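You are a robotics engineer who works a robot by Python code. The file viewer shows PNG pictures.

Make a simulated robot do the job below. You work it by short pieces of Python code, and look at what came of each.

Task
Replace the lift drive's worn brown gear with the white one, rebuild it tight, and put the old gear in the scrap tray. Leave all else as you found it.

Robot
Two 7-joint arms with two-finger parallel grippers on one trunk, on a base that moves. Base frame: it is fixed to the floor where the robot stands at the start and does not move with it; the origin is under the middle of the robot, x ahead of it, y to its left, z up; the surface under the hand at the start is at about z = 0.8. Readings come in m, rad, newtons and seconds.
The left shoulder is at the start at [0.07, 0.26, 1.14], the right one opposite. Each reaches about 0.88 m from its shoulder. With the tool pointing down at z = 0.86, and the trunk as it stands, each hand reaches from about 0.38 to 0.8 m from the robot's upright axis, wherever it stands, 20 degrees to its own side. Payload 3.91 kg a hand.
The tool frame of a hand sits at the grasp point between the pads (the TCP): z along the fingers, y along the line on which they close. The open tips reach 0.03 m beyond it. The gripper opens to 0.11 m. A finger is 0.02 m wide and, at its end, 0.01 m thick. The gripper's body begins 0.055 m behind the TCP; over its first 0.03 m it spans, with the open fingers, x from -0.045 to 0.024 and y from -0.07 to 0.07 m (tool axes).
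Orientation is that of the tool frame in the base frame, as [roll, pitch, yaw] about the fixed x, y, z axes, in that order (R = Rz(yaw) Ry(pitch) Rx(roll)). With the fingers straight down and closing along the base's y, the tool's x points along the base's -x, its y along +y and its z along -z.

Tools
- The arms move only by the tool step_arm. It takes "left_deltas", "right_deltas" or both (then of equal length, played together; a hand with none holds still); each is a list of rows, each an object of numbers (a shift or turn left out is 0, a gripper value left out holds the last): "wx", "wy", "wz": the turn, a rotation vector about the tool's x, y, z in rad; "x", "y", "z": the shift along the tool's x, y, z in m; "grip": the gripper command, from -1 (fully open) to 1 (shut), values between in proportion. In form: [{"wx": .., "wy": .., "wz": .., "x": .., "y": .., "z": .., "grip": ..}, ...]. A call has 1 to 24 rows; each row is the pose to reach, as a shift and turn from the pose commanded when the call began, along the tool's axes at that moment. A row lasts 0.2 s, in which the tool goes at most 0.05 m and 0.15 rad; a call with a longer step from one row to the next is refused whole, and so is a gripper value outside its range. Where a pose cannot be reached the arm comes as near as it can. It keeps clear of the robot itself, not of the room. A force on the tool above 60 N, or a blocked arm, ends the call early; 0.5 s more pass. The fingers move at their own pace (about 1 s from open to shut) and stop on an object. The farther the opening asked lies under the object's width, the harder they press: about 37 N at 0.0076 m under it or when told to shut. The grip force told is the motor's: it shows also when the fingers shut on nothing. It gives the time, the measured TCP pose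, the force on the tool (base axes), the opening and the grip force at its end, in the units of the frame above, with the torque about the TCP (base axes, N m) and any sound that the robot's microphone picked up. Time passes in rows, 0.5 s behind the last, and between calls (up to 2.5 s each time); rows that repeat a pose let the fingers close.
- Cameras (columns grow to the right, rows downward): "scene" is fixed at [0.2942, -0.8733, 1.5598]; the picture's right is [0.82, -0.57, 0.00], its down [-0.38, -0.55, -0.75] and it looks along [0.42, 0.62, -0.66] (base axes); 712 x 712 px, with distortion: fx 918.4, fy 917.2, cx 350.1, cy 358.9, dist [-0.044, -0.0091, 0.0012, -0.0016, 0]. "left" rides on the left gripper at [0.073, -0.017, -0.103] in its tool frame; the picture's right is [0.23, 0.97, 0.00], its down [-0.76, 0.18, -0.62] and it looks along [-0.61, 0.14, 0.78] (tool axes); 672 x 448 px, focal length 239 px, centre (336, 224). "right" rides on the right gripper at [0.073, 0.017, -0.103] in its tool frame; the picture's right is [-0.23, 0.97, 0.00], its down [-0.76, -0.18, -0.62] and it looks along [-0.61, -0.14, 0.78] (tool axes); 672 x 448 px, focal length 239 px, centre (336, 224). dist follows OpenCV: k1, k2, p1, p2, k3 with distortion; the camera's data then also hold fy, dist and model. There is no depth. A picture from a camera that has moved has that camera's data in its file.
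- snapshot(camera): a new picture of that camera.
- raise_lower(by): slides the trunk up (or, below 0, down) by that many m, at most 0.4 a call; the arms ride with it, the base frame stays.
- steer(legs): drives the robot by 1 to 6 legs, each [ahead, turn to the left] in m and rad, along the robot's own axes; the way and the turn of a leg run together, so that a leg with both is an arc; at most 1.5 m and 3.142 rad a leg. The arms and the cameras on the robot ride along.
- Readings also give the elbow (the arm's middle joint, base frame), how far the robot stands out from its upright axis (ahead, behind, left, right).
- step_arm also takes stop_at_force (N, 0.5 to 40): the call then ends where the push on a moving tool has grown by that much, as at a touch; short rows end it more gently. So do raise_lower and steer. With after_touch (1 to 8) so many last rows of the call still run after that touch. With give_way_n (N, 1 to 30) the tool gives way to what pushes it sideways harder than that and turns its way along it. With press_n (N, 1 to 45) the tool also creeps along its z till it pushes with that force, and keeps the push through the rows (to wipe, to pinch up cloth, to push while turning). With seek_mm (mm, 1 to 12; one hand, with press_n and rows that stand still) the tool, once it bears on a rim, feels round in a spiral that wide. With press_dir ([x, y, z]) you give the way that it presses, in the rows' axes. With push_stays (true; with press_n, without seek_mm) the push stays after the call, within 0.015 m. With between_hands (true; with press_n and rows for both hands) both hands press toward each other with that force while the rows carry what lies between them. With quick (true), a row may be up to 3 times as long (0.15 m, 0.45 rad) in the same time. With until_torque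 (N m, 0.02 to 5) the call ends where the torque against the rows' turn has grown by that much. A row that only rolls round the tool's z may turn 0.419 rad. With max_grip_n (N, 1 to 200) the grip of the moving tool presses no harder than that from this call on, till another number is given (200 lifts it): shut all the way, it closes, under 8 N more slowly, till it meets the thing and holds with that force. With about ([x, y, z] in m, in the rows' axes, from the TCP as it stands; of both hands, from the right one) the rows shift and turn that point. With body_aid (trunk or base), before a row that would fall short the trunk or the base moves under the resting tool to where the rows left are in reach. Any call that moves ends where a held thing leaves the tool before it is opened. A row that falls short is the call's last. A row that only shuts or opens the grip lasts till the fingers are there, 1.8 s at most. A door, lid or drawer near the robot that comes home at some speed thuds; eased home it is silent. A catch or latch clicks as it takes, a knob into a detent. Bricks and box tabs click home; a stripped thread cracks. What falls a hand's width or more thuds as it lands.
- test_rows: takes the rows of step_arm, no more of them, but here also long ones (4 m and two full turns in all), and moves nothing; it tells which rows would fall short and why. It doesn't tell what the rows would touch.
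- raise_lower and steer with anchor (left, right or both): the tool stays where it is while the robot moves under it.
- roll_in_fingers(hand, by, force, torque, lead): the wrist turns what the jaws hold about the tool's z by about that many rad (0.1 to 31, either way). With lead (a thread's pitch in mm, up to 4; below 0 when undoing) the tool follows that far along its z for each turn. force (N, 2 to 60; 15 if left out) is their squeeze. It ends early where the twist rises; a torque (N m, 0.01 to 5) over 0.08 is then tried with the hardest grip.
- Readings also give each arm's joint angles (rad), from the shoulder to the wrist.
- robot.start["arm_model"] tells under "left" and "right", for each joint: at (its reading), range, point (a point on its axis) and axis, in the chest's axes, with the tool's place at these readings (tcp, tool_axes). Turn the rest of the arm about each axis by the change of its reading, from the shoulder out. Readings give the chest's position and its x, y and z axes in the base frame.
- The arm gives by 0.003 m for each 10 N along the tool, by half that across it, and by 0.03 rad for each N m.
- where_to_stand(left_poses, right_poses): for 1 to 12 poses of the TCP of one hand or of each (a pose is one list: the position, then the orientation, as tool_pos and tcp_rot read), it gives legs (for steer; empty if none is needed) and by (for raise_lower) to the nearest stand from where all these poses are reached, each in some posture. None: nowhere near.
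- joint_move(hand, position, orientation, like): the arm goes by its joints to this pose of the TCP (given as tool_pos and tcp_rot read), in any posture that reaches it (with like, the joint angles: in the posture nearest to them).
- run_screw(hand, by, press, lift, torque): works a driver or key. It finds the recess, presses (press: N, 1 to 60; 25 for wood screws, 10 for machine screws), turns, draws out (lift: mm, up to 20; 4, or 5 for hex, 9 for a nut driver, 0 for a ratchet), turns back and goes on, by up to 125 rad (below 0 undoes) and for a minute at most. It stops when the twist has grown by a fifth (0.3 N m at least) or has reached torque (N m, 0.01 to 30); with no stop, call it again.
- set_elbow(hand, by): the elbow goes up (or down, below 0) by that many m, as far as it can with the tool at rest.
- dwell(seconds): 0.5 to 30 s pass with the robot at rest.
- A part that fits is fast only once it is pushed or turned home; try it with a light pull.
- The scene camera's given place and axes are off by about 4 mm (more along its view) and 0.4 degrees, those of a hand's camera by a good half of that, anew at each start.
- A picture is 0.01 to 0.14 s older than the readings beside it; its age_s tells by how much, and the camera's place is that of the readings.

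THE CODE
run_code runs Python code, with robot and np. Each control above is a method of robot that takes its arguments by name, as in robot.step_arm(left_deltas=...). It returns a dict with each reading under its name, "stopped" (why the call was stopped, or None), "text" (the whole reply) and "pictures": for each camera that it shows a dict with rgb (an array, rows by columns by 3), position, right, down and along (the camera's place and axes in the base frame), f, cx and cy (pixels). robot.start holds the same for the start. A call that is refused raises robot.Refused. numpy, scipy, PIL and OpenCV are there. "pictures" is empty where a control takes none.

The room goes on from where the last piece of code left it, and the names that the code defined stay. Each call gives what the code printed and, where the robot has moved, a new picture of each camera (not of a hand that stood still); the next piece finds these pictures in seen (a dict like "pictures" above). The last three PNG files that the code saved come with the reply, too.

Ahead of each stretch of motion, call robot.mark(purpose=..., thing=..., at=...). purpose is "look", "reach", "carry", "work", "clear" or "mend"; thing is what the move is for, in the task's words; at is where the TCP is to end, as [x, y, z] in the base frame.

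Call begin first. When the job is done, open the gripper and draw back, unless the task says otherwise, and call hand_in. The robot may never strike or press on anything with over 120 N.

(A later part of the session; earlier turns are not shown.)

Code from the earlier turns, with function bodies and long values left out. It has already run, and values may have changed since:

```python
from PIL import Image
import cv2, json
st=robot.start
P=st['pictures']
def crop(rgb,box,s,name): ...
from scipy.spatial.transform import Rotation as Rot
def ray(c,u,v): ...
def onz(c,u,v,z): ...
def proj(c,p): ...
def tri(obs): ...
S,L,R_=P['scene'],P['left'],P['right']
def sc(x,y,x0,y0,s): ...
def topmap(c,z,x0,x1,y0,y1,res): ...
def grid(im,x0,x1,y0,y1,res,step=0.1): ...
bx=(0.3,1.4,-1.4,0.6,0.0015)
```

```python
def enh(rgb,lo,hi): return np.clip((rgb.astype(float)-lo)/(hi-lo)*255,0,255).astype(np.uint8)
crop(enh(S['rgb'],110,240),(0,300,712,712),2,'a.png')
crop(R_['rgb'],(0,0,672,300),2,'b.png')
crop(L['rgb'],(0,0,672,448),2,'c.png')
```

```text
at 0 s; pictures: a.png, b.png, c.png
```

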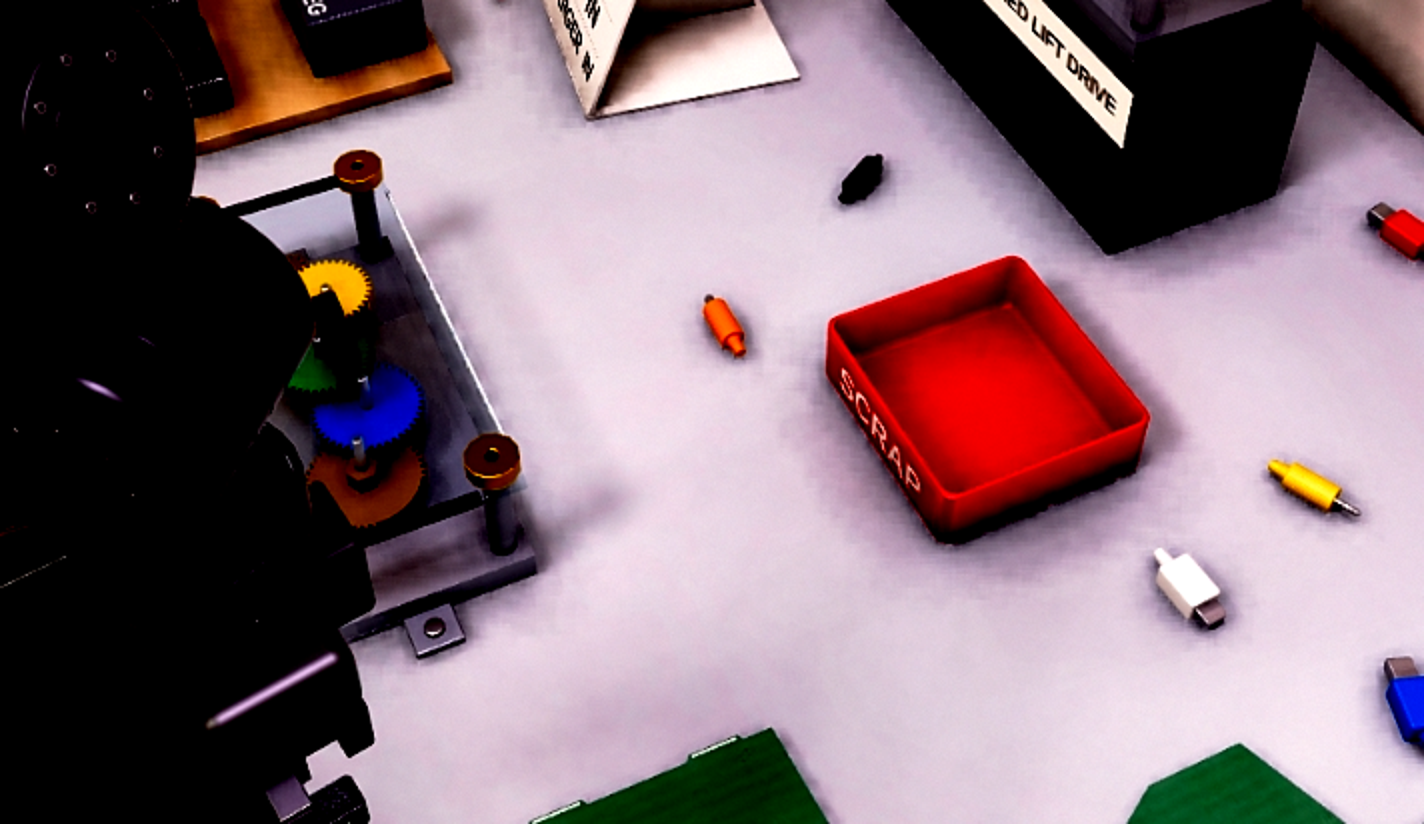

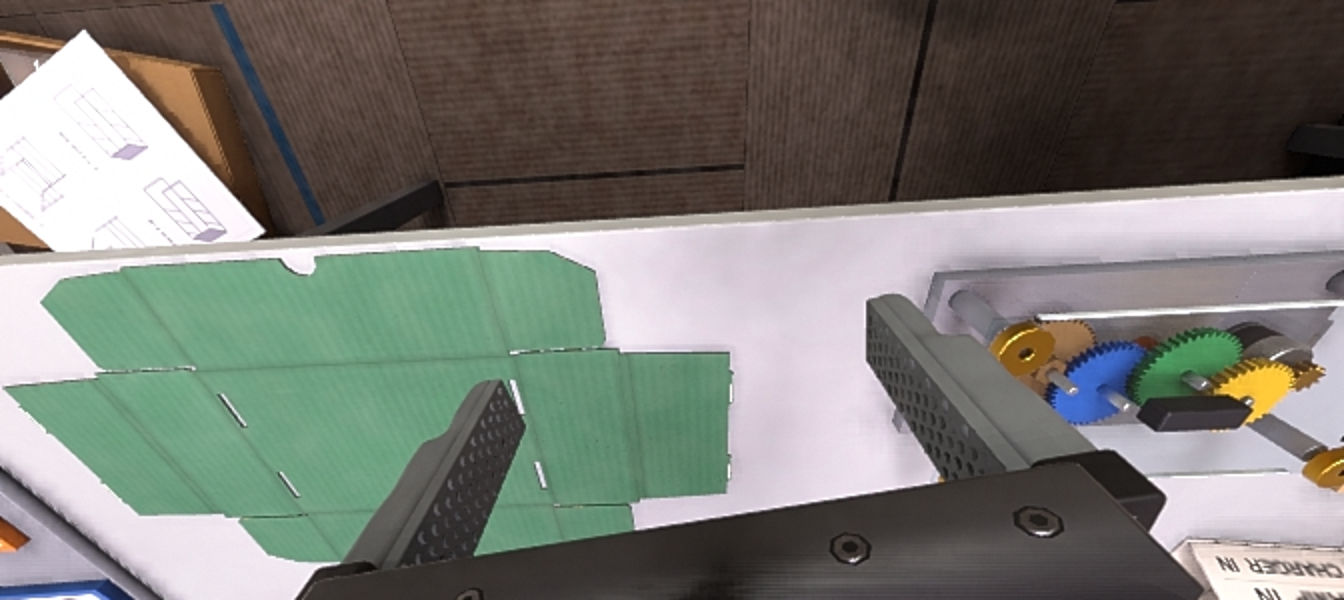

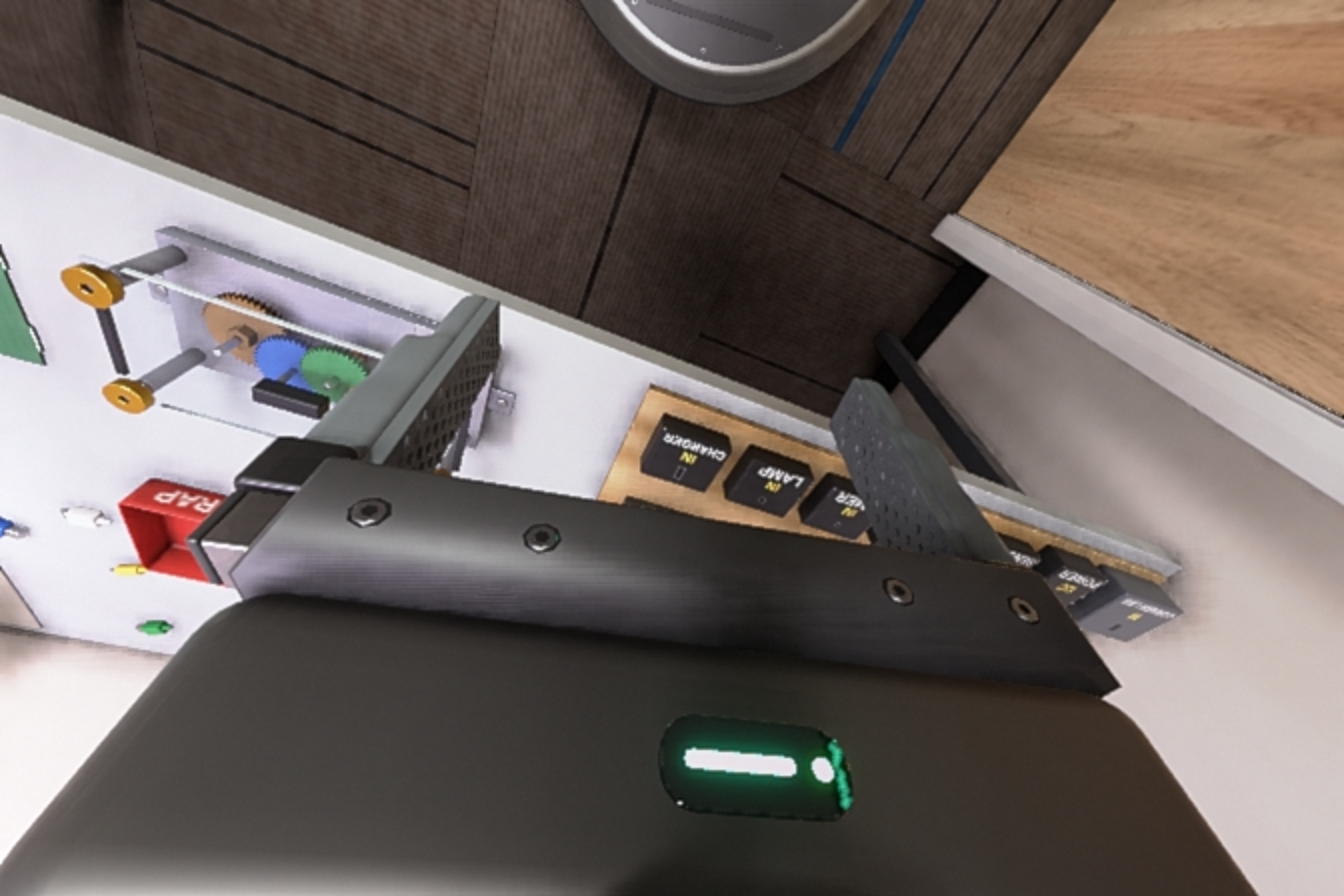

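```python
R0=np.diag([-1.,1,-1])
def Rd(yaw=0,pitch=0,roll=0):
    return Rot.from_euler('z',yaw,degrees=True).as_matrix()@Rot.from_euler('y',-pitch,degrees=True).as_matrix()@Rot.from_euler('x',roll,degrees=True).as_matrix()@R0
last=dict(st)
def upd(r):
    global last
    last={**last,**{k:v for k,v in r.items()}}
    return r
def pose(h):
    return np.array(last[h+'_tool_pos'],float),Rot.from_euler('xyz',last[h+'_tcp_rot']).as_matrix()
def show(r,h='right'):
    p,Rm=pose(h); z=Rm[:,2]
    yaw=np.degrees(np.arctan2(-Rm[0,1],Rm[1,1]))
    print('t',r.get('time_s'),'stop',r.get('stopped'),'| p',p,'yaw %.1f'%yaw,'z',z,'F',r.get(h+'_contact_force'),'M',r.get(h+'_moment'),'w',r.get(h+'_grip_width'),'gf',r.get(h+'_finger_force'))
    for k in r:
        if 'sound' in k or 'heard' in k: print(k,r[k])
def gw(w): return float(np.clip(1-2*w/0.11,-1,1))
def path(p0,Ra,wps,v=0.04,w=0.12,nmin=2,blend=0.03):
    # wps: list of (pos,R); returns dense smooth list of (pos,R,s)
    ps=[np.array(p0,float)]+[np.array(q[0],float) for q in wps]
    Rs=[Ra]
    for q in wps: Rs.append(Rs[-1] if q[1] is None else q[1])
    seg=[max(np.linalg.norm(ps[i+1]-ps[i])/v,Rot.from_matrix(Rs[i].T@Rs[i+1]).magnitude()/w,1e-6) for i in range(len(wps))]
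    T=np.r_[0,np.cumsum(seg)]
    from scipy.spatial.transform import Slerp
    sl=Slerp(T,Rot.from_matrix(np.array(Rs)))
    n=max(nmin,int(np.ceil(T[-1]+1)))
    # trapezoid timing
    sp=np.ones(n); 
    if n>=3: sp[0]=sp[-1]=0.5
    s=np.cumsum(sp)/sp.sum()*T[-1]; s[-1]=T[-1]
    PS=np.array(ps)
    return [(np.array([np.interp(t,T,PS[:,k]) for k in range(3)]),sl(min(t,T[-1])).as_matrix(),t/T[-1]) for t in s]
def rows_for(h,pts,grip=None):
    p0,Ra=pose(h); rows=[]
    for p,Rm,s in pts:
        d=Ra.T@(p-p0); wv=Rot.from_matrix(Ra.T@Rm).as_rotvec()
        r=dict(x=float(d[0]),y=float(d[1]),z=float(d[2]),wx=float(wv[0]),wy=float(wv[1]),wz=float(wv[2]))
        if grip is not None: r['grip']=grip
        rows.append(r)
    return rows
def plan(h,wps,grip=None,**k):
    p0,Ra=pose(h); return rows_for(h,path(p0,Ra,wps,**k),grip)
def go(h,wps,grip=None,v=0.04,w=0.12,nmin=2,test=False,**kw):
    rows=plan(h,wps,grip,v=v,w=w,nmin=nmin)
    assert len(rows)<=24,len(rows)
    if test:
        print(robot.test_rows(**{h+'_deltas':rows})['text']); return
    r=upd(robot.step_arm(**{h+'_deltas':rows},**kw)); show(r,h); return r
tg=[0.46,-0.55,1.14]
go('right',[(tg,Rd(-5,35))],test=True)
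robot.mark(purpose='look',thing='white gear',at=tg)
r=go('right',[(tg,Rd(-5,35))],grip=gw(0.05))
print(r['text'])
crop(r['pictures']['right']['rgb'][::-1,::-1].copy(),(0,100,672,448),2,'a.png')
```

```text
every row is in reach
t 1.9 stop None | p [ 0.4599 -0.5485  1.1404] yaw -5.1 z [ 0.5684 -0.0476 -0.8214] F [-0.5, -0.1, 0.7] M [0.0, -0.02, 0.01] w 0.0502 gf 0.0
time_s: 1.9
left_tool_pos: [0.3153, -0.0225, 1.0708]
left_tcp_rot: [3.141, 0.001, 3.141]
left_contact_force: [1.0, 0.3, 0.2]
left_moment: [0.01, -0.02, -0.03]
left_grip_width: 0.1098
left_finger_force: 0.1
left_joint angles: [2.173, -0.04, -1.44, 2.086, -1.328, 0.565, -2.475]
left_elbow: [0.3814, 0.2138, 1.3572]
right_tool_pos: [0.4599, -0.5485, 1.1404]
right_tcp_rot: [3.137, 0.607, 3.05]
right_contact_force: [-0.5, -0.1, 0.7]
right_moment: [0.0, -0.02, 0.01]
right_grip_width: 0.0502
right_finger_force: 0.0
right_joint angles: [0.138, 2.126, 0.054, 1.974, -0.977, 0.236, 2.281]
right_elbow: [0.0711, -0.5805, 1.3448]
right joints allow a turn about the tool's z of: [0.698, -5.411]
trunk travel left (down, up): [-0.65, 0.29]
robot x, y, heading: [0.0013, 0.0017, 0.0]
stands out: [0.487, 0.284, 0.323, 0.661]
chest position: [-0.0002, -0.0003, 1.14]
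chest axes: [[1.0, 0.0, -0.0003], [0.0, 1.0, 0.0001], [0.0003, -0.0001, 1.0]]
Traceback (most recent call last):
  File "code6", line 56, in <module>
    crop(r['pictures']['right']['rgb'][::-1,::-1].copy(),(0,100,672,448),2,'a.png')
         ~~~~~~~~~~~~~^^^^^^^^^
KeyError: 'right'
at 2 s; pictures: scene, right
```

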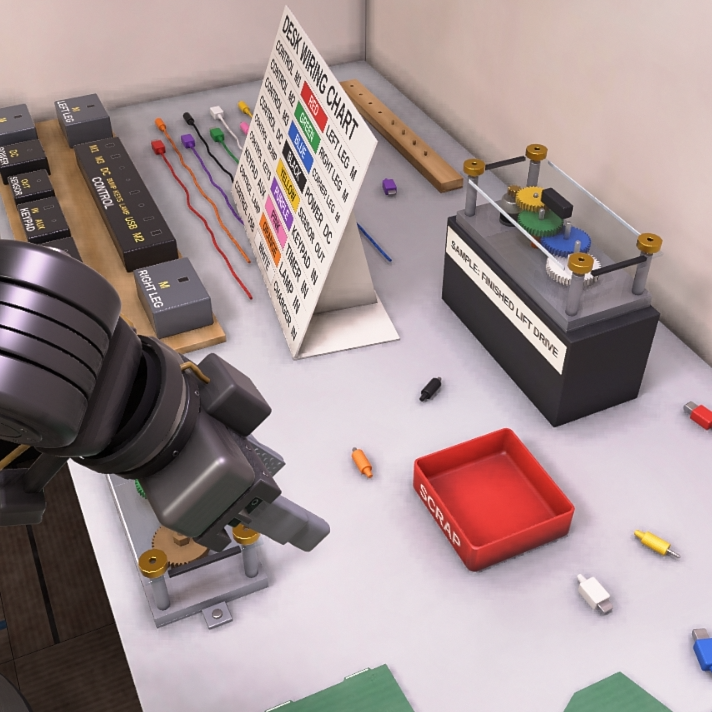

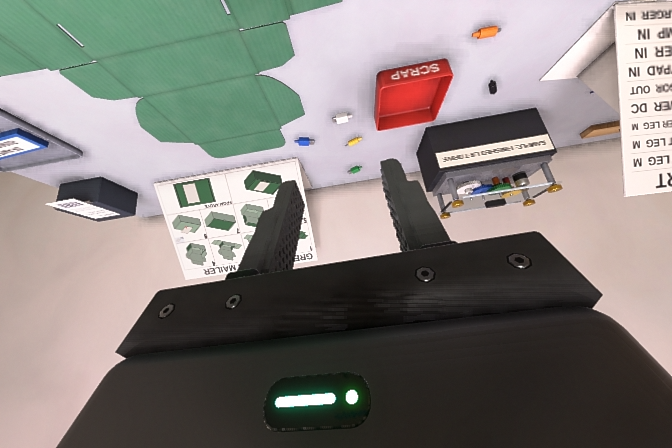

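```python
V1=dict(seen)
print(seen.keys())
im=seen['right']['rgb'][::-1,::-1].copy()
crop(im,(0,170,340,448),4,'a.png')
crop(im,(330,150,672,448),4,'b.png')
crop(seen['scene']['rgb'],(60,440,300,712),4,'c.png')
```

```text
dict_keys(['scene', 'right', 'left'])
at 2 s; pictures: a.png, b.png, c.png
```

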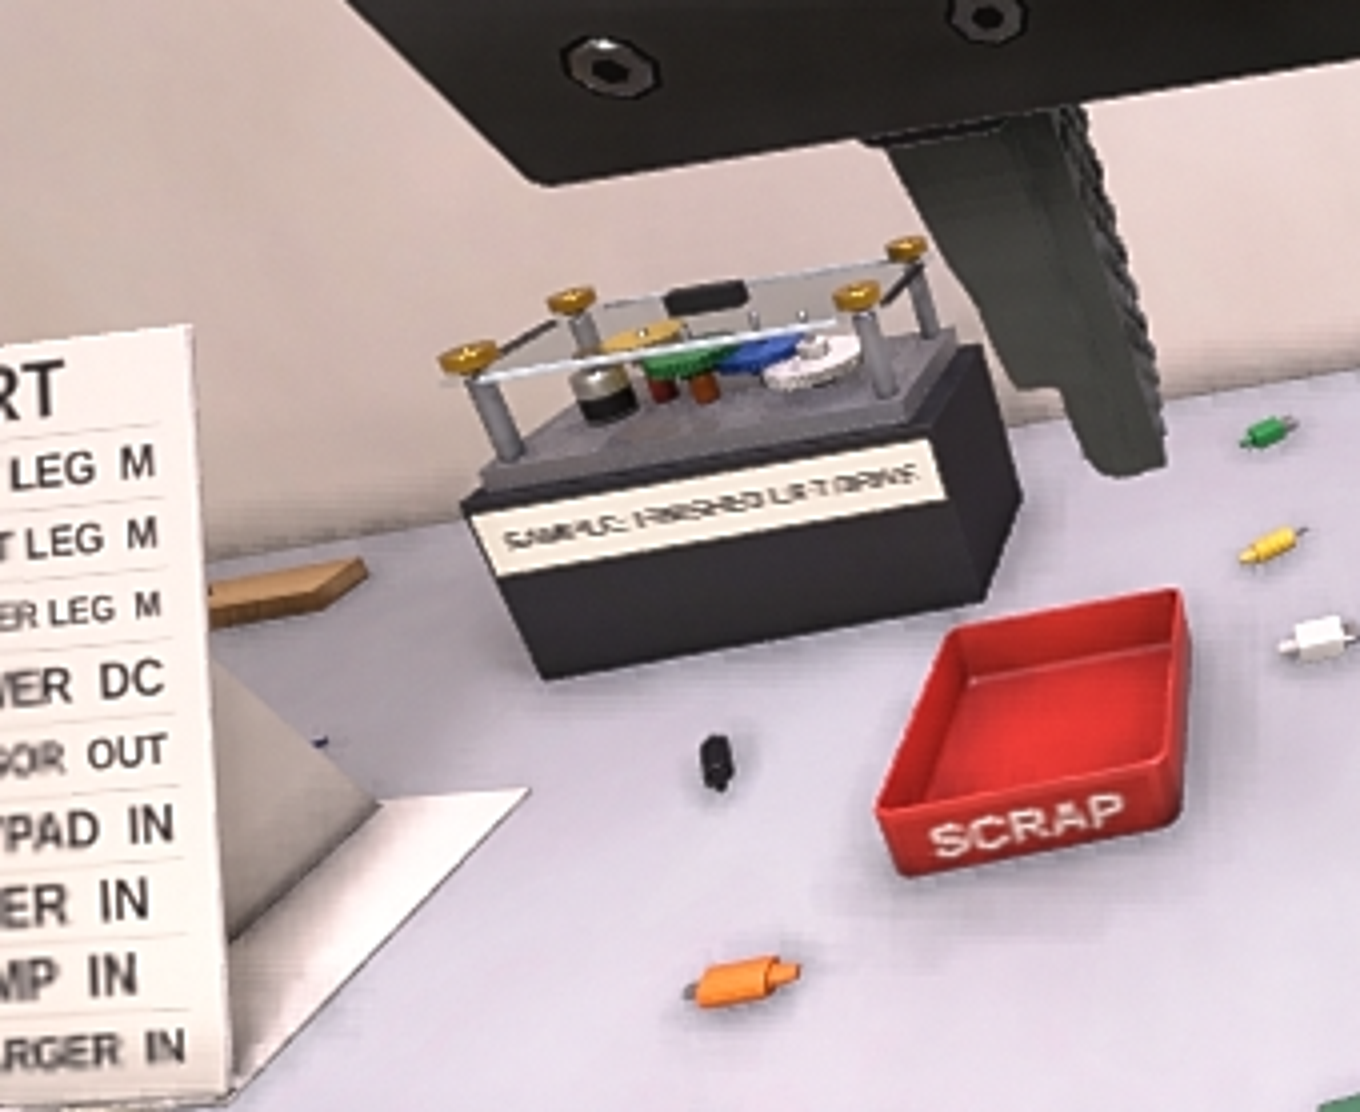

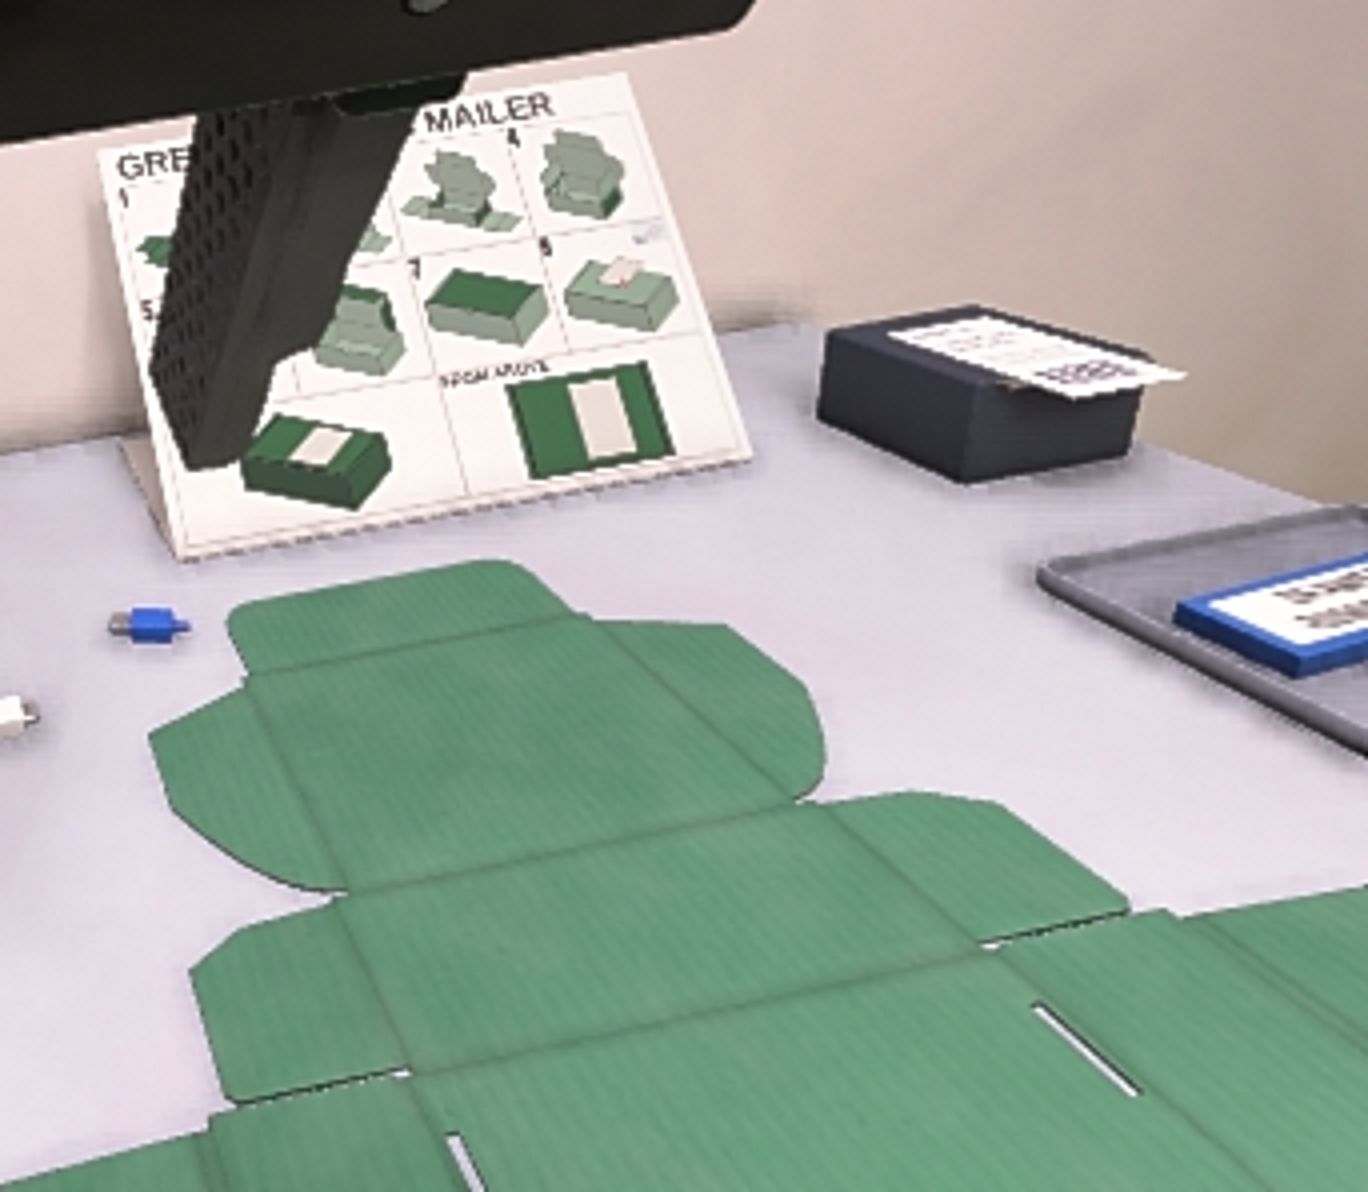

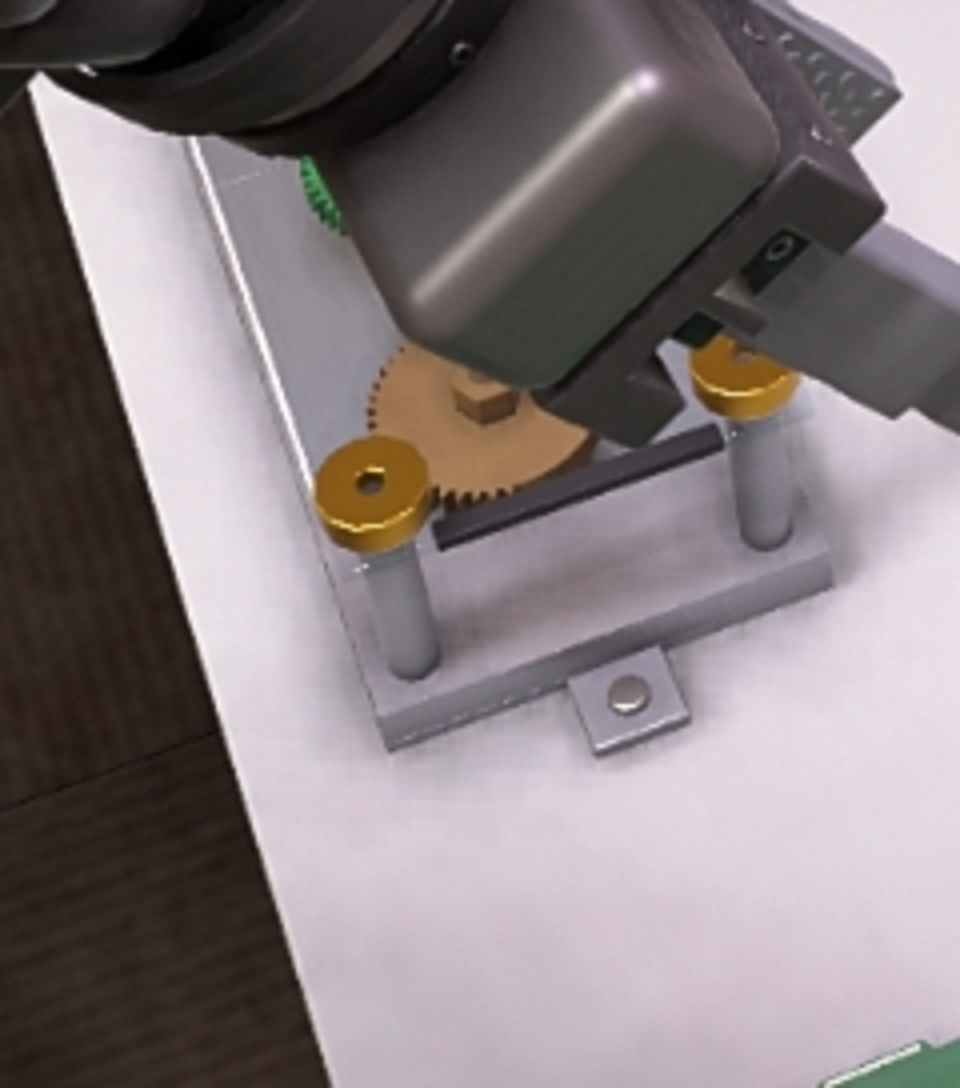

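```python
print('chart top right',tri([(S,378,140),(V1['right'],624,196)]))
print('chart top left',onz(S,286,6,1.06))
print('floor pts',onz(L,485,100,0),onz(L,555,3,0),onz(L,470,117,0),onz(L,587,280,0.8))
tg=[0.62,0.30,1.22]
go('left',[(tg,Rd(-15,30))],test=True)
```

```text
chart top right (array([ 0.8237, -0.1561,  1.0852]), array([0.002, 0.002]))
chart top left [0.9808 0.2869 1.06  ]
floor pts [0.3171 0.6582 0.    ] [-0.0213  0.7116  0.    ] [0.3959 0.634  0.    ] [0.5623 0.6682 0.8   ]
left hand would fall short: row 7, 8, 9, 10, 11, 12, 13 (row 7: joint 3, 7 at its end (1 is at the shoulder); short by 0.03 m and 0.035 rad; another posture of the arm reaches the last pose; with body_aid the robot looks for a place from which the rows are in reach)
at 2 s; pictures: scene
```

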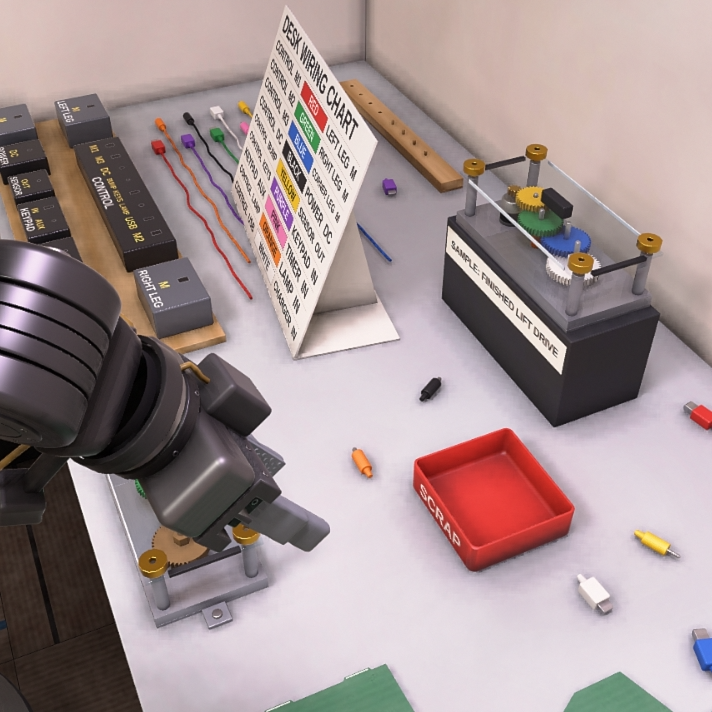

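```python
for tg,yw,pt in [([0.62,0.30,1.22],-40,30),([0.62,0.30,1.22],20,30),([0.66,0.28,1.25],-30,20),([0.70,0.22,1.25],-30,25),([0.66,0.32,1.18],-45,30),([0.66,0.32,1.25],-60,25),([0.7,0.3,1.25],-20,15)]:
    print(tg,yw,pt,end=': '); go('left',[(tg,Rd(yw,pt))],test=True)
```

```text
[0.62, 0.3, 1.22] -40 30: left hand would fall short: row 6, 7, 8, 9, 10, 11, 12, 13 (row 6: joint 3, 7 at its end (1 is at the shoulder); short by 0.041 m and 0.07 rad; another posture of the arm reaches the last pose; with body_aid the robot looks for a place from which the rows are in reach)
[0.62, 0.3, 1.22] 20 30: left hand would fall short: row 10, 11, 12, 13 (row 10: joint 3, 7 at its end (1 is at the shoulder); short by 0.028 m and 0.035 rad; another posture of the arm reaches the last pose; with body_aid the robot looks for a place from which the rows are in reach)
[0.66, 0.28, 1.25] -30 20: left hand would fall short: row 6, 7, 8, 9, 10, 11, 12, 13, 14 (row 6: joint 3, 7 at its end (1 is at the shoulder); short by 0.016 m and 0.017 rad; another posture of the arm reaches the last pose; with body_aid the robot looks for a place from which the rows are in reach)
[0.7, 0.22, 1.25] -30 25: left hand would fall short: row 6, 7, 8, 9, 10, 11, 12, 13, 14 (row 6: joint 3, 7 at its end (1 is at the shoulder); short by 0.006 m and 0.017 rad; another posture of the arm reaches the last pose; with body_aid the robot looks for a place from which the rows are in reach)
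[0.66, 0.32, 1.18] -45 30: left hand would fall short: row 5, 6, 7, 8, 9, 10, 11, 12, 13, 14 (row 5: joint 3, 7 at its end (1 is at the shoulder); short by 0.004 m and 0.017 rad; another posture of the arm reaches the last pose; with body_aid the robot looks for a place from which the rows are in reach)
[0.66, 0.32, 1.25] -60 25: left hand would fall short: row 5, 6, 7, 8, 9, 10, 11, 12, 13, 14 (row 5: joint 3, 7 at its end (1 is at the shoulder); short by 0.024 m and 0.052 rad; the last pose is in reach with the trunk moved by 0.05 m; with body_aid the robot looks for a place from which the rows are in reach)
[0.7, 0.3, 1.25] -20 15: left hand would fall short: row 7, 8, 9, 10, 11, 12, 13, 14, 15 (row 7: joint 3, 7 at its end (1 is at the shoulder); short by 0.037 m and 0.035 rad; another posture of the arm reaches the last pose; with body_aid the robot looks for a place from which the rows are in reach)
at 2 s; pictures: scene
```

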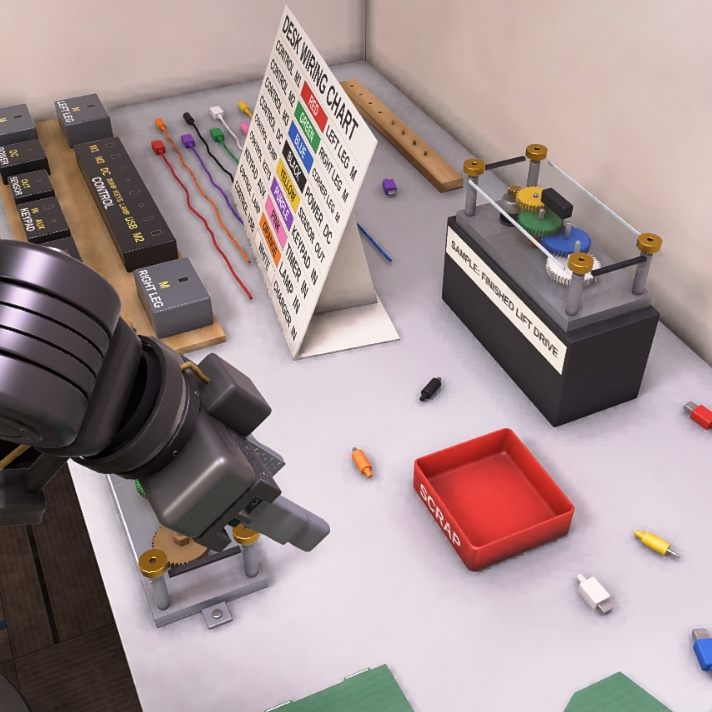

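```python
from scipy.optimize import least_squares
AM=st['arm_model']
def fk(h,q,chest=None):
    m=AM[h]; T=np.eye(4); pts=[]
    for i in range(7):
        a=np.array(m['axis'][i]);a=a/np.linalg.norm(a);p=np.array(m['point'][i])
        pts.append(T[:3,:3]@p+T[:3,3])
        Rm=Rot.from_rotvec(a*(q[i]-m['at'][i])).as_matrix()
        A=np.eye(4);A[:3,:3]=Rm;A[:3,3]=p-Rm@p;T=T@A
    c=np.array(last['chest position']) if chest is None else np.array(chest)
    Ca=np.array(last['chest axes']).T
    return c+Ca@(T[:3,:3]@np.array(m['tcp'])+T[:3,3]),Ca@T[:3,:3]@np.array(m['tool_axes']).T,np.array(pts)@Ca.T+c
def ik(h,p,Rm,q0,wq=0.003,chest=None):
    rg=np.array(AM[h]['range']); q0=np.array(q0)
    def f(q):
        a,b,_=fk(h,q,chest); return np.r_[(a-p)*3,Rot.from_matrix(b@Rm.T).as_rotvec(),wq*(q-q0)]
    s=least_squares(f,np.clip(q0,rg[:,0]+.06,rg[:,1]-.06),bounds=(rg[:,0]+.05,rg[:,1]-.05))
    return s.x,np.linalg.norm(s.fun[:6])
print(fk('right',last['right_joint angles'])[0],last['right_tool_pos'])
qL=last['left_joint angles']
for tg,yw,pt in [([0.62,0.30,1.22],0,30),([0.62,0.30,1.22],-15,30),([0.66,0.34,1.22],-15,25),([0.66,0.34,1.22],30,25)]:
  for q0 in (qL,[1.5,0.8,-1.0,1.6,-0.9,0.3,-2.2],[0.8,1.4,-0.5,1.6,-0.9,0,-2.0]):
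    q,e=ik('left',np.array(tg),Rd(yw,pt),q0); print(tg,yw,pt,q,round(e,4),'elbow',fk('left',q)[2][3])
```

```text
[ 0.4586 -0.5488  1.1409] [0.4599, -0.5485, 1.1404]
[0.62, 0.3, 1.22] 0 30 [ 2.7638  0.2855 -2.5156  1.971  -0.7822  0.2168 -2.952 ] 0.4166 elbow [0.2289 0.3493 1.4729]
[0.62, 0.3, 1.22] 0 30 [ 2.7638  0.2854 -2.5156  1.971  -0.7822  0.2168 -2.952 ] 0.4166 elbow [0.2289 0.3493 1.4729]
[0.62, 0.3, 1.22] 0 30 [ 2.7638  0.2854 -2.5156  1.971  -0.7822  0.2168 -2.952 ] 0.4166 elbow [0.2289 0.3493 1.4729]
[0.62, 0.3, 1.22] -15 30 [ 2.8082  0.2621 -2.5156  2.0896 -0.6921  0.132  -2.952 ] 0.5861 elbow [0.2146 0.3407 1.4815]
[0.62, 0.3, 1.22] -15 30 [ 2.8082  0.2622 -2.5156  2.0897 -0.6921  0.1319 -2.952 ] 0.5861 elbow [0.2146 0.3407 1.4815]
[0.62, 0.3, 1.22] -15 30 [ 2.8082  0.2621 -2.5156  2.0896 -0.6921  0.132  -2.952 ] 0.5861 elbow [0.2146 0.3407 1.4815]
[0.66, 0.34, 1.22] -15 25 [ 2.7423  0.284  -2.5156  2.0102 -0.7389  0.166  -2.952 ] 0.7217 elbow [0.236  0.3487 1.4695]
[0.66, 0.34, 1.22] -15 25 [ 2.7423  0.284  -2.5156  2.0102 -0.7389  0.166  -2.952 ] 0.7217 elbow [0.236  0.3487 1.4695]
[0.66, 0.34, 1.22] -15 25 [ 2.7423  0.284  -2.5156  2.0102 -0.7389  0.1661 -2.952 ] 0.7217 elbow [0.236  0.3487 1.4695]
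[0.66, 0.34, 1.22] 30 25 [ 2.5936  0.295  -2.5156  1.592  -1.0197  0.4067 -2.952 ] 0.2678 elbow [0.2825 0.3528 1.4404]
[0.66, 0.34, 1.22] 30 25 [ 2.5936  0.2949 -2.5156  1.592  -1.0197  0.4067 -2.952 ] 0.2678 elbow [0.2825 0.3528 1.4404]
[0.66, 0.34, 1.22] 30 25 [ 2.5936  0.2949 -2.5156  1.592  -1.0197  0.4067 -2.952 ] 0.2678 elbow [0.2825 0.3528 1.4404]
at 2 s; pictures: none, as the robot has not moved
```

```python
def camrel(h,c,p,Rm):
    return Rm.T@(c['position']-p),Rm.T@np.array([c['right'],c['down'],c['along']]).T
CR={}
for h in('left','right'):
    CR[h]=camrel(h,P[h],np.array(st[h+'_tool_pos']),Rot.from_euler('xyz',st[h+'_tcp_rot']).as_matrix())
print(CR)
def camat(h,p,Rm):
    t,A=CR[h];B=Rm@A
    return dict(position=np.array(p)+Rm@t,right=B[:,0],down=B[:,1],along=B[:,2],f=239.4,cx=336.,cy=224.)
mk=np.zeros((448,672),np.uint8)
cv2.fillPoly(mk,[np.array([(0,448),(0,440),(117,300),(100,270),(130,220),(160,218),(232,148),(250,150),(240,235),(430,268),(415,210),(430,188),(500,280),(560,340),(620,448)])],1)
cv2.fillPoly(mk,[np.array([(0,448),(117,300),(160,228),(520,285),(620,448)])],1)
H=np.array([(x,y,0.81) for x in np.arange(0.82,1.25,0.04) for y in np.arange(0.05,0.56,0.04) if y>0.17+(x-0.95)*0.9 and y<0.35+(x-0.8)*1.1])
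def occl(o,p):
    # chart as plane quad
    a=np.array([0.728,-0.128,0.8]);u=np.array([0.174,0.985,0]);v=np.array([0.824,-0.156,1.085])-a
    t=np.linalg.solve(np.stack([u,v,o-p],1),o-a)
    return 0<t[0]<0.40 and 0<t[1]<1 and 0<t[2]<1
res=[]
rng=np.random.default_rng(0); q0=np.array(qL); rg=np.array(AM['left']['range'])
for i in range(20000):
    q=np.clip(q0+rng.normal(0,0.6,7),rg[:,0]+.1,rg[:,1]-.1)
    p,Rm,J=fk('left',q)
    if p[2]<1.1 or p[1]>0.42 or p[0]>0.75 or J[:,1].max()>0.48 or p[0]<0.4: continue
    c=camat('left',p,Rm); uv=proj(c,H); ok=0
    for k,(u,v) in enumerate(uv):
        if 5<u<667 and 5<v<443 and (H[k]-c['position'])@c['along']>0 and not mk[int(v),int(u)] and not occl(c['position'],H[k]): ok+=1
    res.append((ok/len(H),np.abs(q-q0).max(),q,p,Rm,J))
res=[r for r in res if r[0]>0.7]; res.sort(key=lambda r:-r[0]+0.2*r[1])
for r in res[:10]: print(round(r[0],2),round(r[1],2),r[2],r[3],'z',r[4][:,2],'x',r[4][:,0],'elb',r[5][3])
```

```text
{'left': (array([ 0.0715, -0.0176, -0.1014]), array([[ 0.2307, -0.7614, -0.6058],
       [ 0.9731,  0.1799,  0.1445],
       [-0.0011, -0.6227,  0.7824]])), 'right': (array([ 0.073 ,  0.0173, -0.1034]), array([[-0.2279, -0.7614, -0.6068],
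       [ 0.9737, -0.179 , -0.1411],
       [-0.0012, -0.6231,  0.7822]]))}
0.73 0.48 [ 2.6557  0.4103 -1.8606  2.2567 -1.3661  0.5005 -2.902 ] [0.4162 0.1987 1.1763] z [ 0.4031  0.1777 -0.8978] x [-0.9075 -0.0493 -0.4172] elb [0.2451 0.3839 1.4531]
0.77 0.72 [ 2.1325  0.6752 -1.867   1.5274 -1.1881 -0.1392 -2.902 ] [0.6923 0.3292 1.1291] z [ 0.6685  0.0347 -0.7429] x [-0.4081 -0.818  -0.4054] elb [0.3401 0.4735 1.2995]
0.7 0.4 [ 2.5469  0.0876 -1.8409  2.4133 -1.3661  0.2568 -2.8781] [0.4124 0.142  1.1074] z [ 0.5515  0.2804 -0.7856] x [-0.8128  0.3923 -0.4306] elb [0.2892 0.2635 1.4497]
0.74 0.64 [ 2.8096  0.602  -1.8567  1.6881 -1.3142  0.2887 -2.5532] [0.5145 0.2437 1.4099] z [ 0.8015 -0.1254 -0.5848] x [-0.3754 -0.8667 -0.3286] elb [0.1851 0.4499 1.4478]
0.79 0.91 [ 2.7353  0.5675 -2.0646  1.2715 -1.2716  0.464  -1.5682] [0.5867 0.3275 1.4088] z [ 0.7274 -0.1315 -0.6735] x [ 0.455  -0.6423  0.6168] elb [0.215  0.4405 1.4407]
0.74 0.65 [ 2.5943  0.5719 -1.2952  1.436  -1.3661  0.1086 -2.902 ] [0.5031 0.1782 1.5325] z [ 0.8475 -0.4399 -0.2969] x [-0.5293 -0.7421 -0.4113] elb [0.2364 0.4399 1.4298]
0.7 0.47 [ 2.6416  0.4287 -1.8437  2.232  -1.3661  0.3048 -2.5681] [0.4527 0.1884 1.1973] z [ 0.5703  0.1084 -0.8142] x [-0.7355 -0.3738 -0.565 ] elb [0.248  0.3903 1.4488]
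0.74 0.67 [ 2.562   0.6262 -1.7822  1.6739 -1.2664  0.1893 -2.902 ] [0.577  0.2338 1.3346] z [ 0.7406 -0.1848 -0.6461] x [-0.5779 -0.6657 -0.4721] elb [0.2528 0.4574 1.4078]
0.74 0.67 [ 2.7979  0.064  -2.1142  2.4133 -1.3661  0.258  -2.8152] [0.4297 0.2245 1.1773] z [ 0.6158  0.5191 -0.5927] x [-0.7677  0.226  -0.5997] elb [0.2126 0.2579 1.4917]
0.74 0.68 [ 2.3652  0.6371 -1.6259  1.7966 -1.3661 -0.0219 -1.9641] [0.5915 0.2238 1.2729] z [ 0.7536 -0.1339 -0.6436] x [-0.0852 -0.9907  0.1064] elb [0.2969 0.4604 1.3689]
at 2 s; pictures: none, as the robot has not moved
```

```python
def Rzx(z,x):
    z=np.array(z,float);z/=np.linalg.norm(z);x=np.array(x,float);x-=z*(x@z);x/=np.linalg.norm(x)
    return np.stack([x,np.cross(z,x),z],1)
def vis(p,Rm):
    c=camat('left',p,Rm); uv=proj(c,H)
    return np.mean([5<u<667 and 5<v<443 and not mk[int(v),int(u)] and not occl(c['position'],H[k]) for k,(u,v) in enumerate(uv)])
for p,z,x in [([0.66,0.34,1.22],[0.72,-0.05,-0.69],[-0.1,-1,0]),([0.66,0.34,1.22],[0.76,-0.1,-0.64],[0.3,-0.8,0.4]),([0.68,0.36,1.22],[0.76,-0.15,-0.62],[0.3,-0.8,0.5]),([0.68,0.34,1.22],[0.8,-0.1,-0.58],[0.4,-0.6,0.7])]:
    Rm=Rzx(z,x);q,e=ik('left',np.array(p),Rm,[2.37,0.64,-1.63,1.80,-1.3,0,-1.96])
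    print(vis(p,Rm),q,e,fk('left',q)[2][3],end=' '); go('left',[(p,Rm)],test=True)
```

```text
0.7792207792207793 [ 2.2841  0.7528 -1.7995  1.5598 -1.2412 -0.0303 -2.4069] 1.0205493329744944e-05 [0.2987 0.4968 1.3288] every row is in reach
0.7922077922077922 [ 2.2178  0.8157 -1.6925  1.6104 -1.2198 -0.0924 -1.8111] 2.431197492922178e-06 [0.2967 0.5146 1.3068] every row is in reach
0.8181818181818182 [ 2.1797  0.8401 -1.6818  1.5072 -1.1481 -0.0425 -1.878 ] 4.000039112943855e-06 [0.2976 0.5214 1.2947] every row is in reach
0.8181818181818182 [ 2.154   0.8197 -1.6431  1.5889 -1.1652 -0.1738 -1.4966] 6.456701460819723e-06 [0.3053 0.5156 1.2928] every row is in reach
at 2 s; pictures: scene
```

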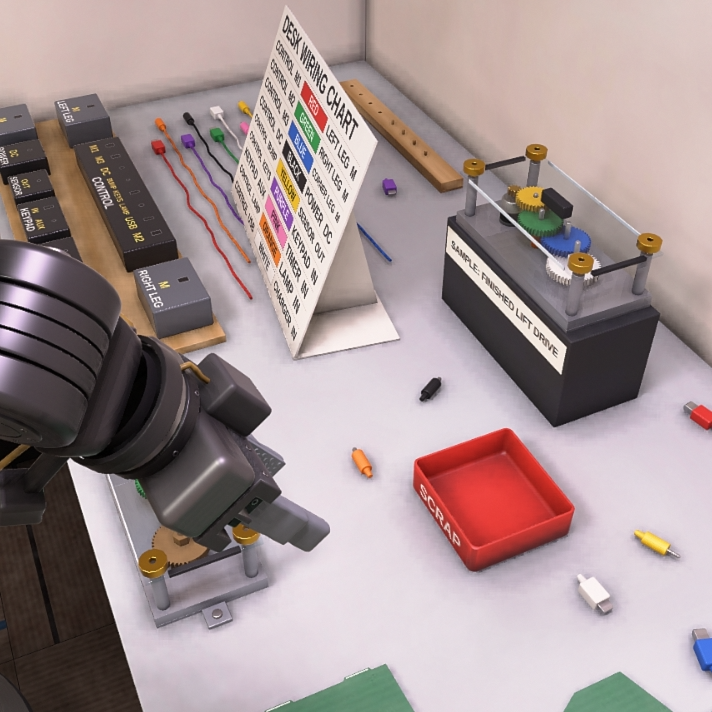

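```python
tg=[0.68,0.30,1.23];Rm=Rzx([0.76,-0.05,-0.64],[0.3,-0.8,0.4]);print(vis(tg,Rm))
robot.mark(purpose='look',thing='white gear',at=tg)
r=go('left',[(tg,Rm)],grip=gw(0.03),v=0.042,w=0.13)
print(r['left_elbow'],r['left_joint angles'])
```

```text
0.7792207792207793
t 6.1 stop None | p [0.6792 0.302  1.2304] yaw 133.2 z [ 0.7642 -0.0472 -0.6432] F [0.2, -0.1, 0.9] M [-0.01, 0.0, -0.01] w 0.03 gf 0.0
[0.3167, 0.4702, 1.3338] [2.257, 0.674, -1.775, 1.538, -1.21, -0.099, -1.73]
at 6 s; pictures: scene, left
```

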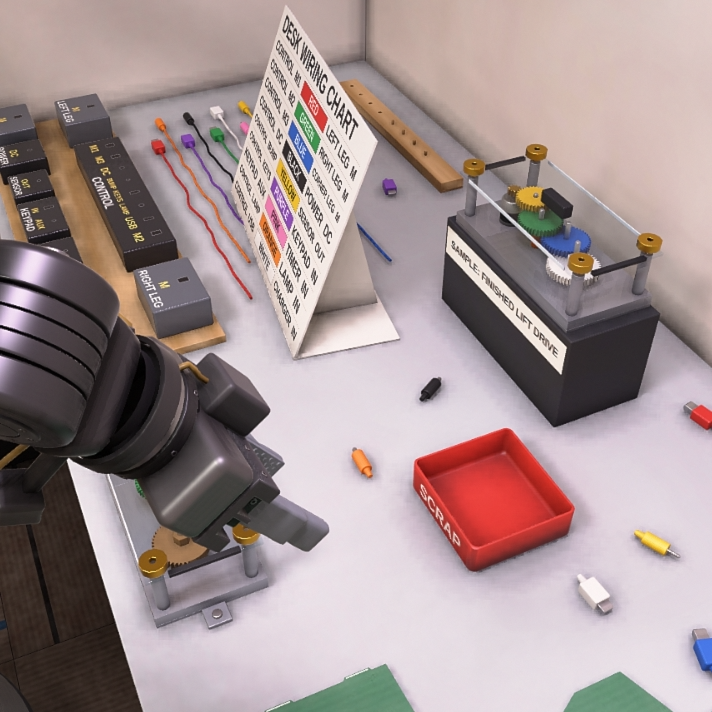

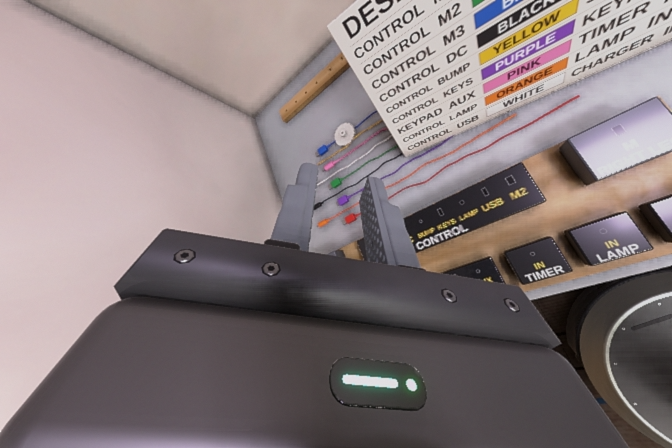

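```python
V2=dict(seen); c=V2['left']
crop(c['rgb'],(270,50,430,230),7,'a.png')
for z in (0.8,0.81,0.82): print(onz(c,344,133,z))
print('chart bl',onz(c,405,157,0.8),'chart tl',tri([(S,286,6),(c,327,26)]))
print('corner',onz(c,253,116,0.8),'strip end',onz(c,283,121,0.8))
bx2=(0.45,1.35,-0.2,0.7,0.001)
Image.fromarray(grid(topmap(c,0.8,*bx2),*bx2)).save('b.png')
```

```text
[1.0238 0.3515 0.8   ]
[1.0166 0.3497 0.81  ]
[1.0094 0.3478 0.82  ]
chart bl [0.8601 0.2719 0.8   ] chart tl (array([0.9528, 0.2369, 1.0836]), array([0.0027, 0.0027]))
corner [1.3381 0.5672 0.8   ] strip end [1.217  0.4819 0.8   ]
at 6 s; pictures: a.png, b.png
```

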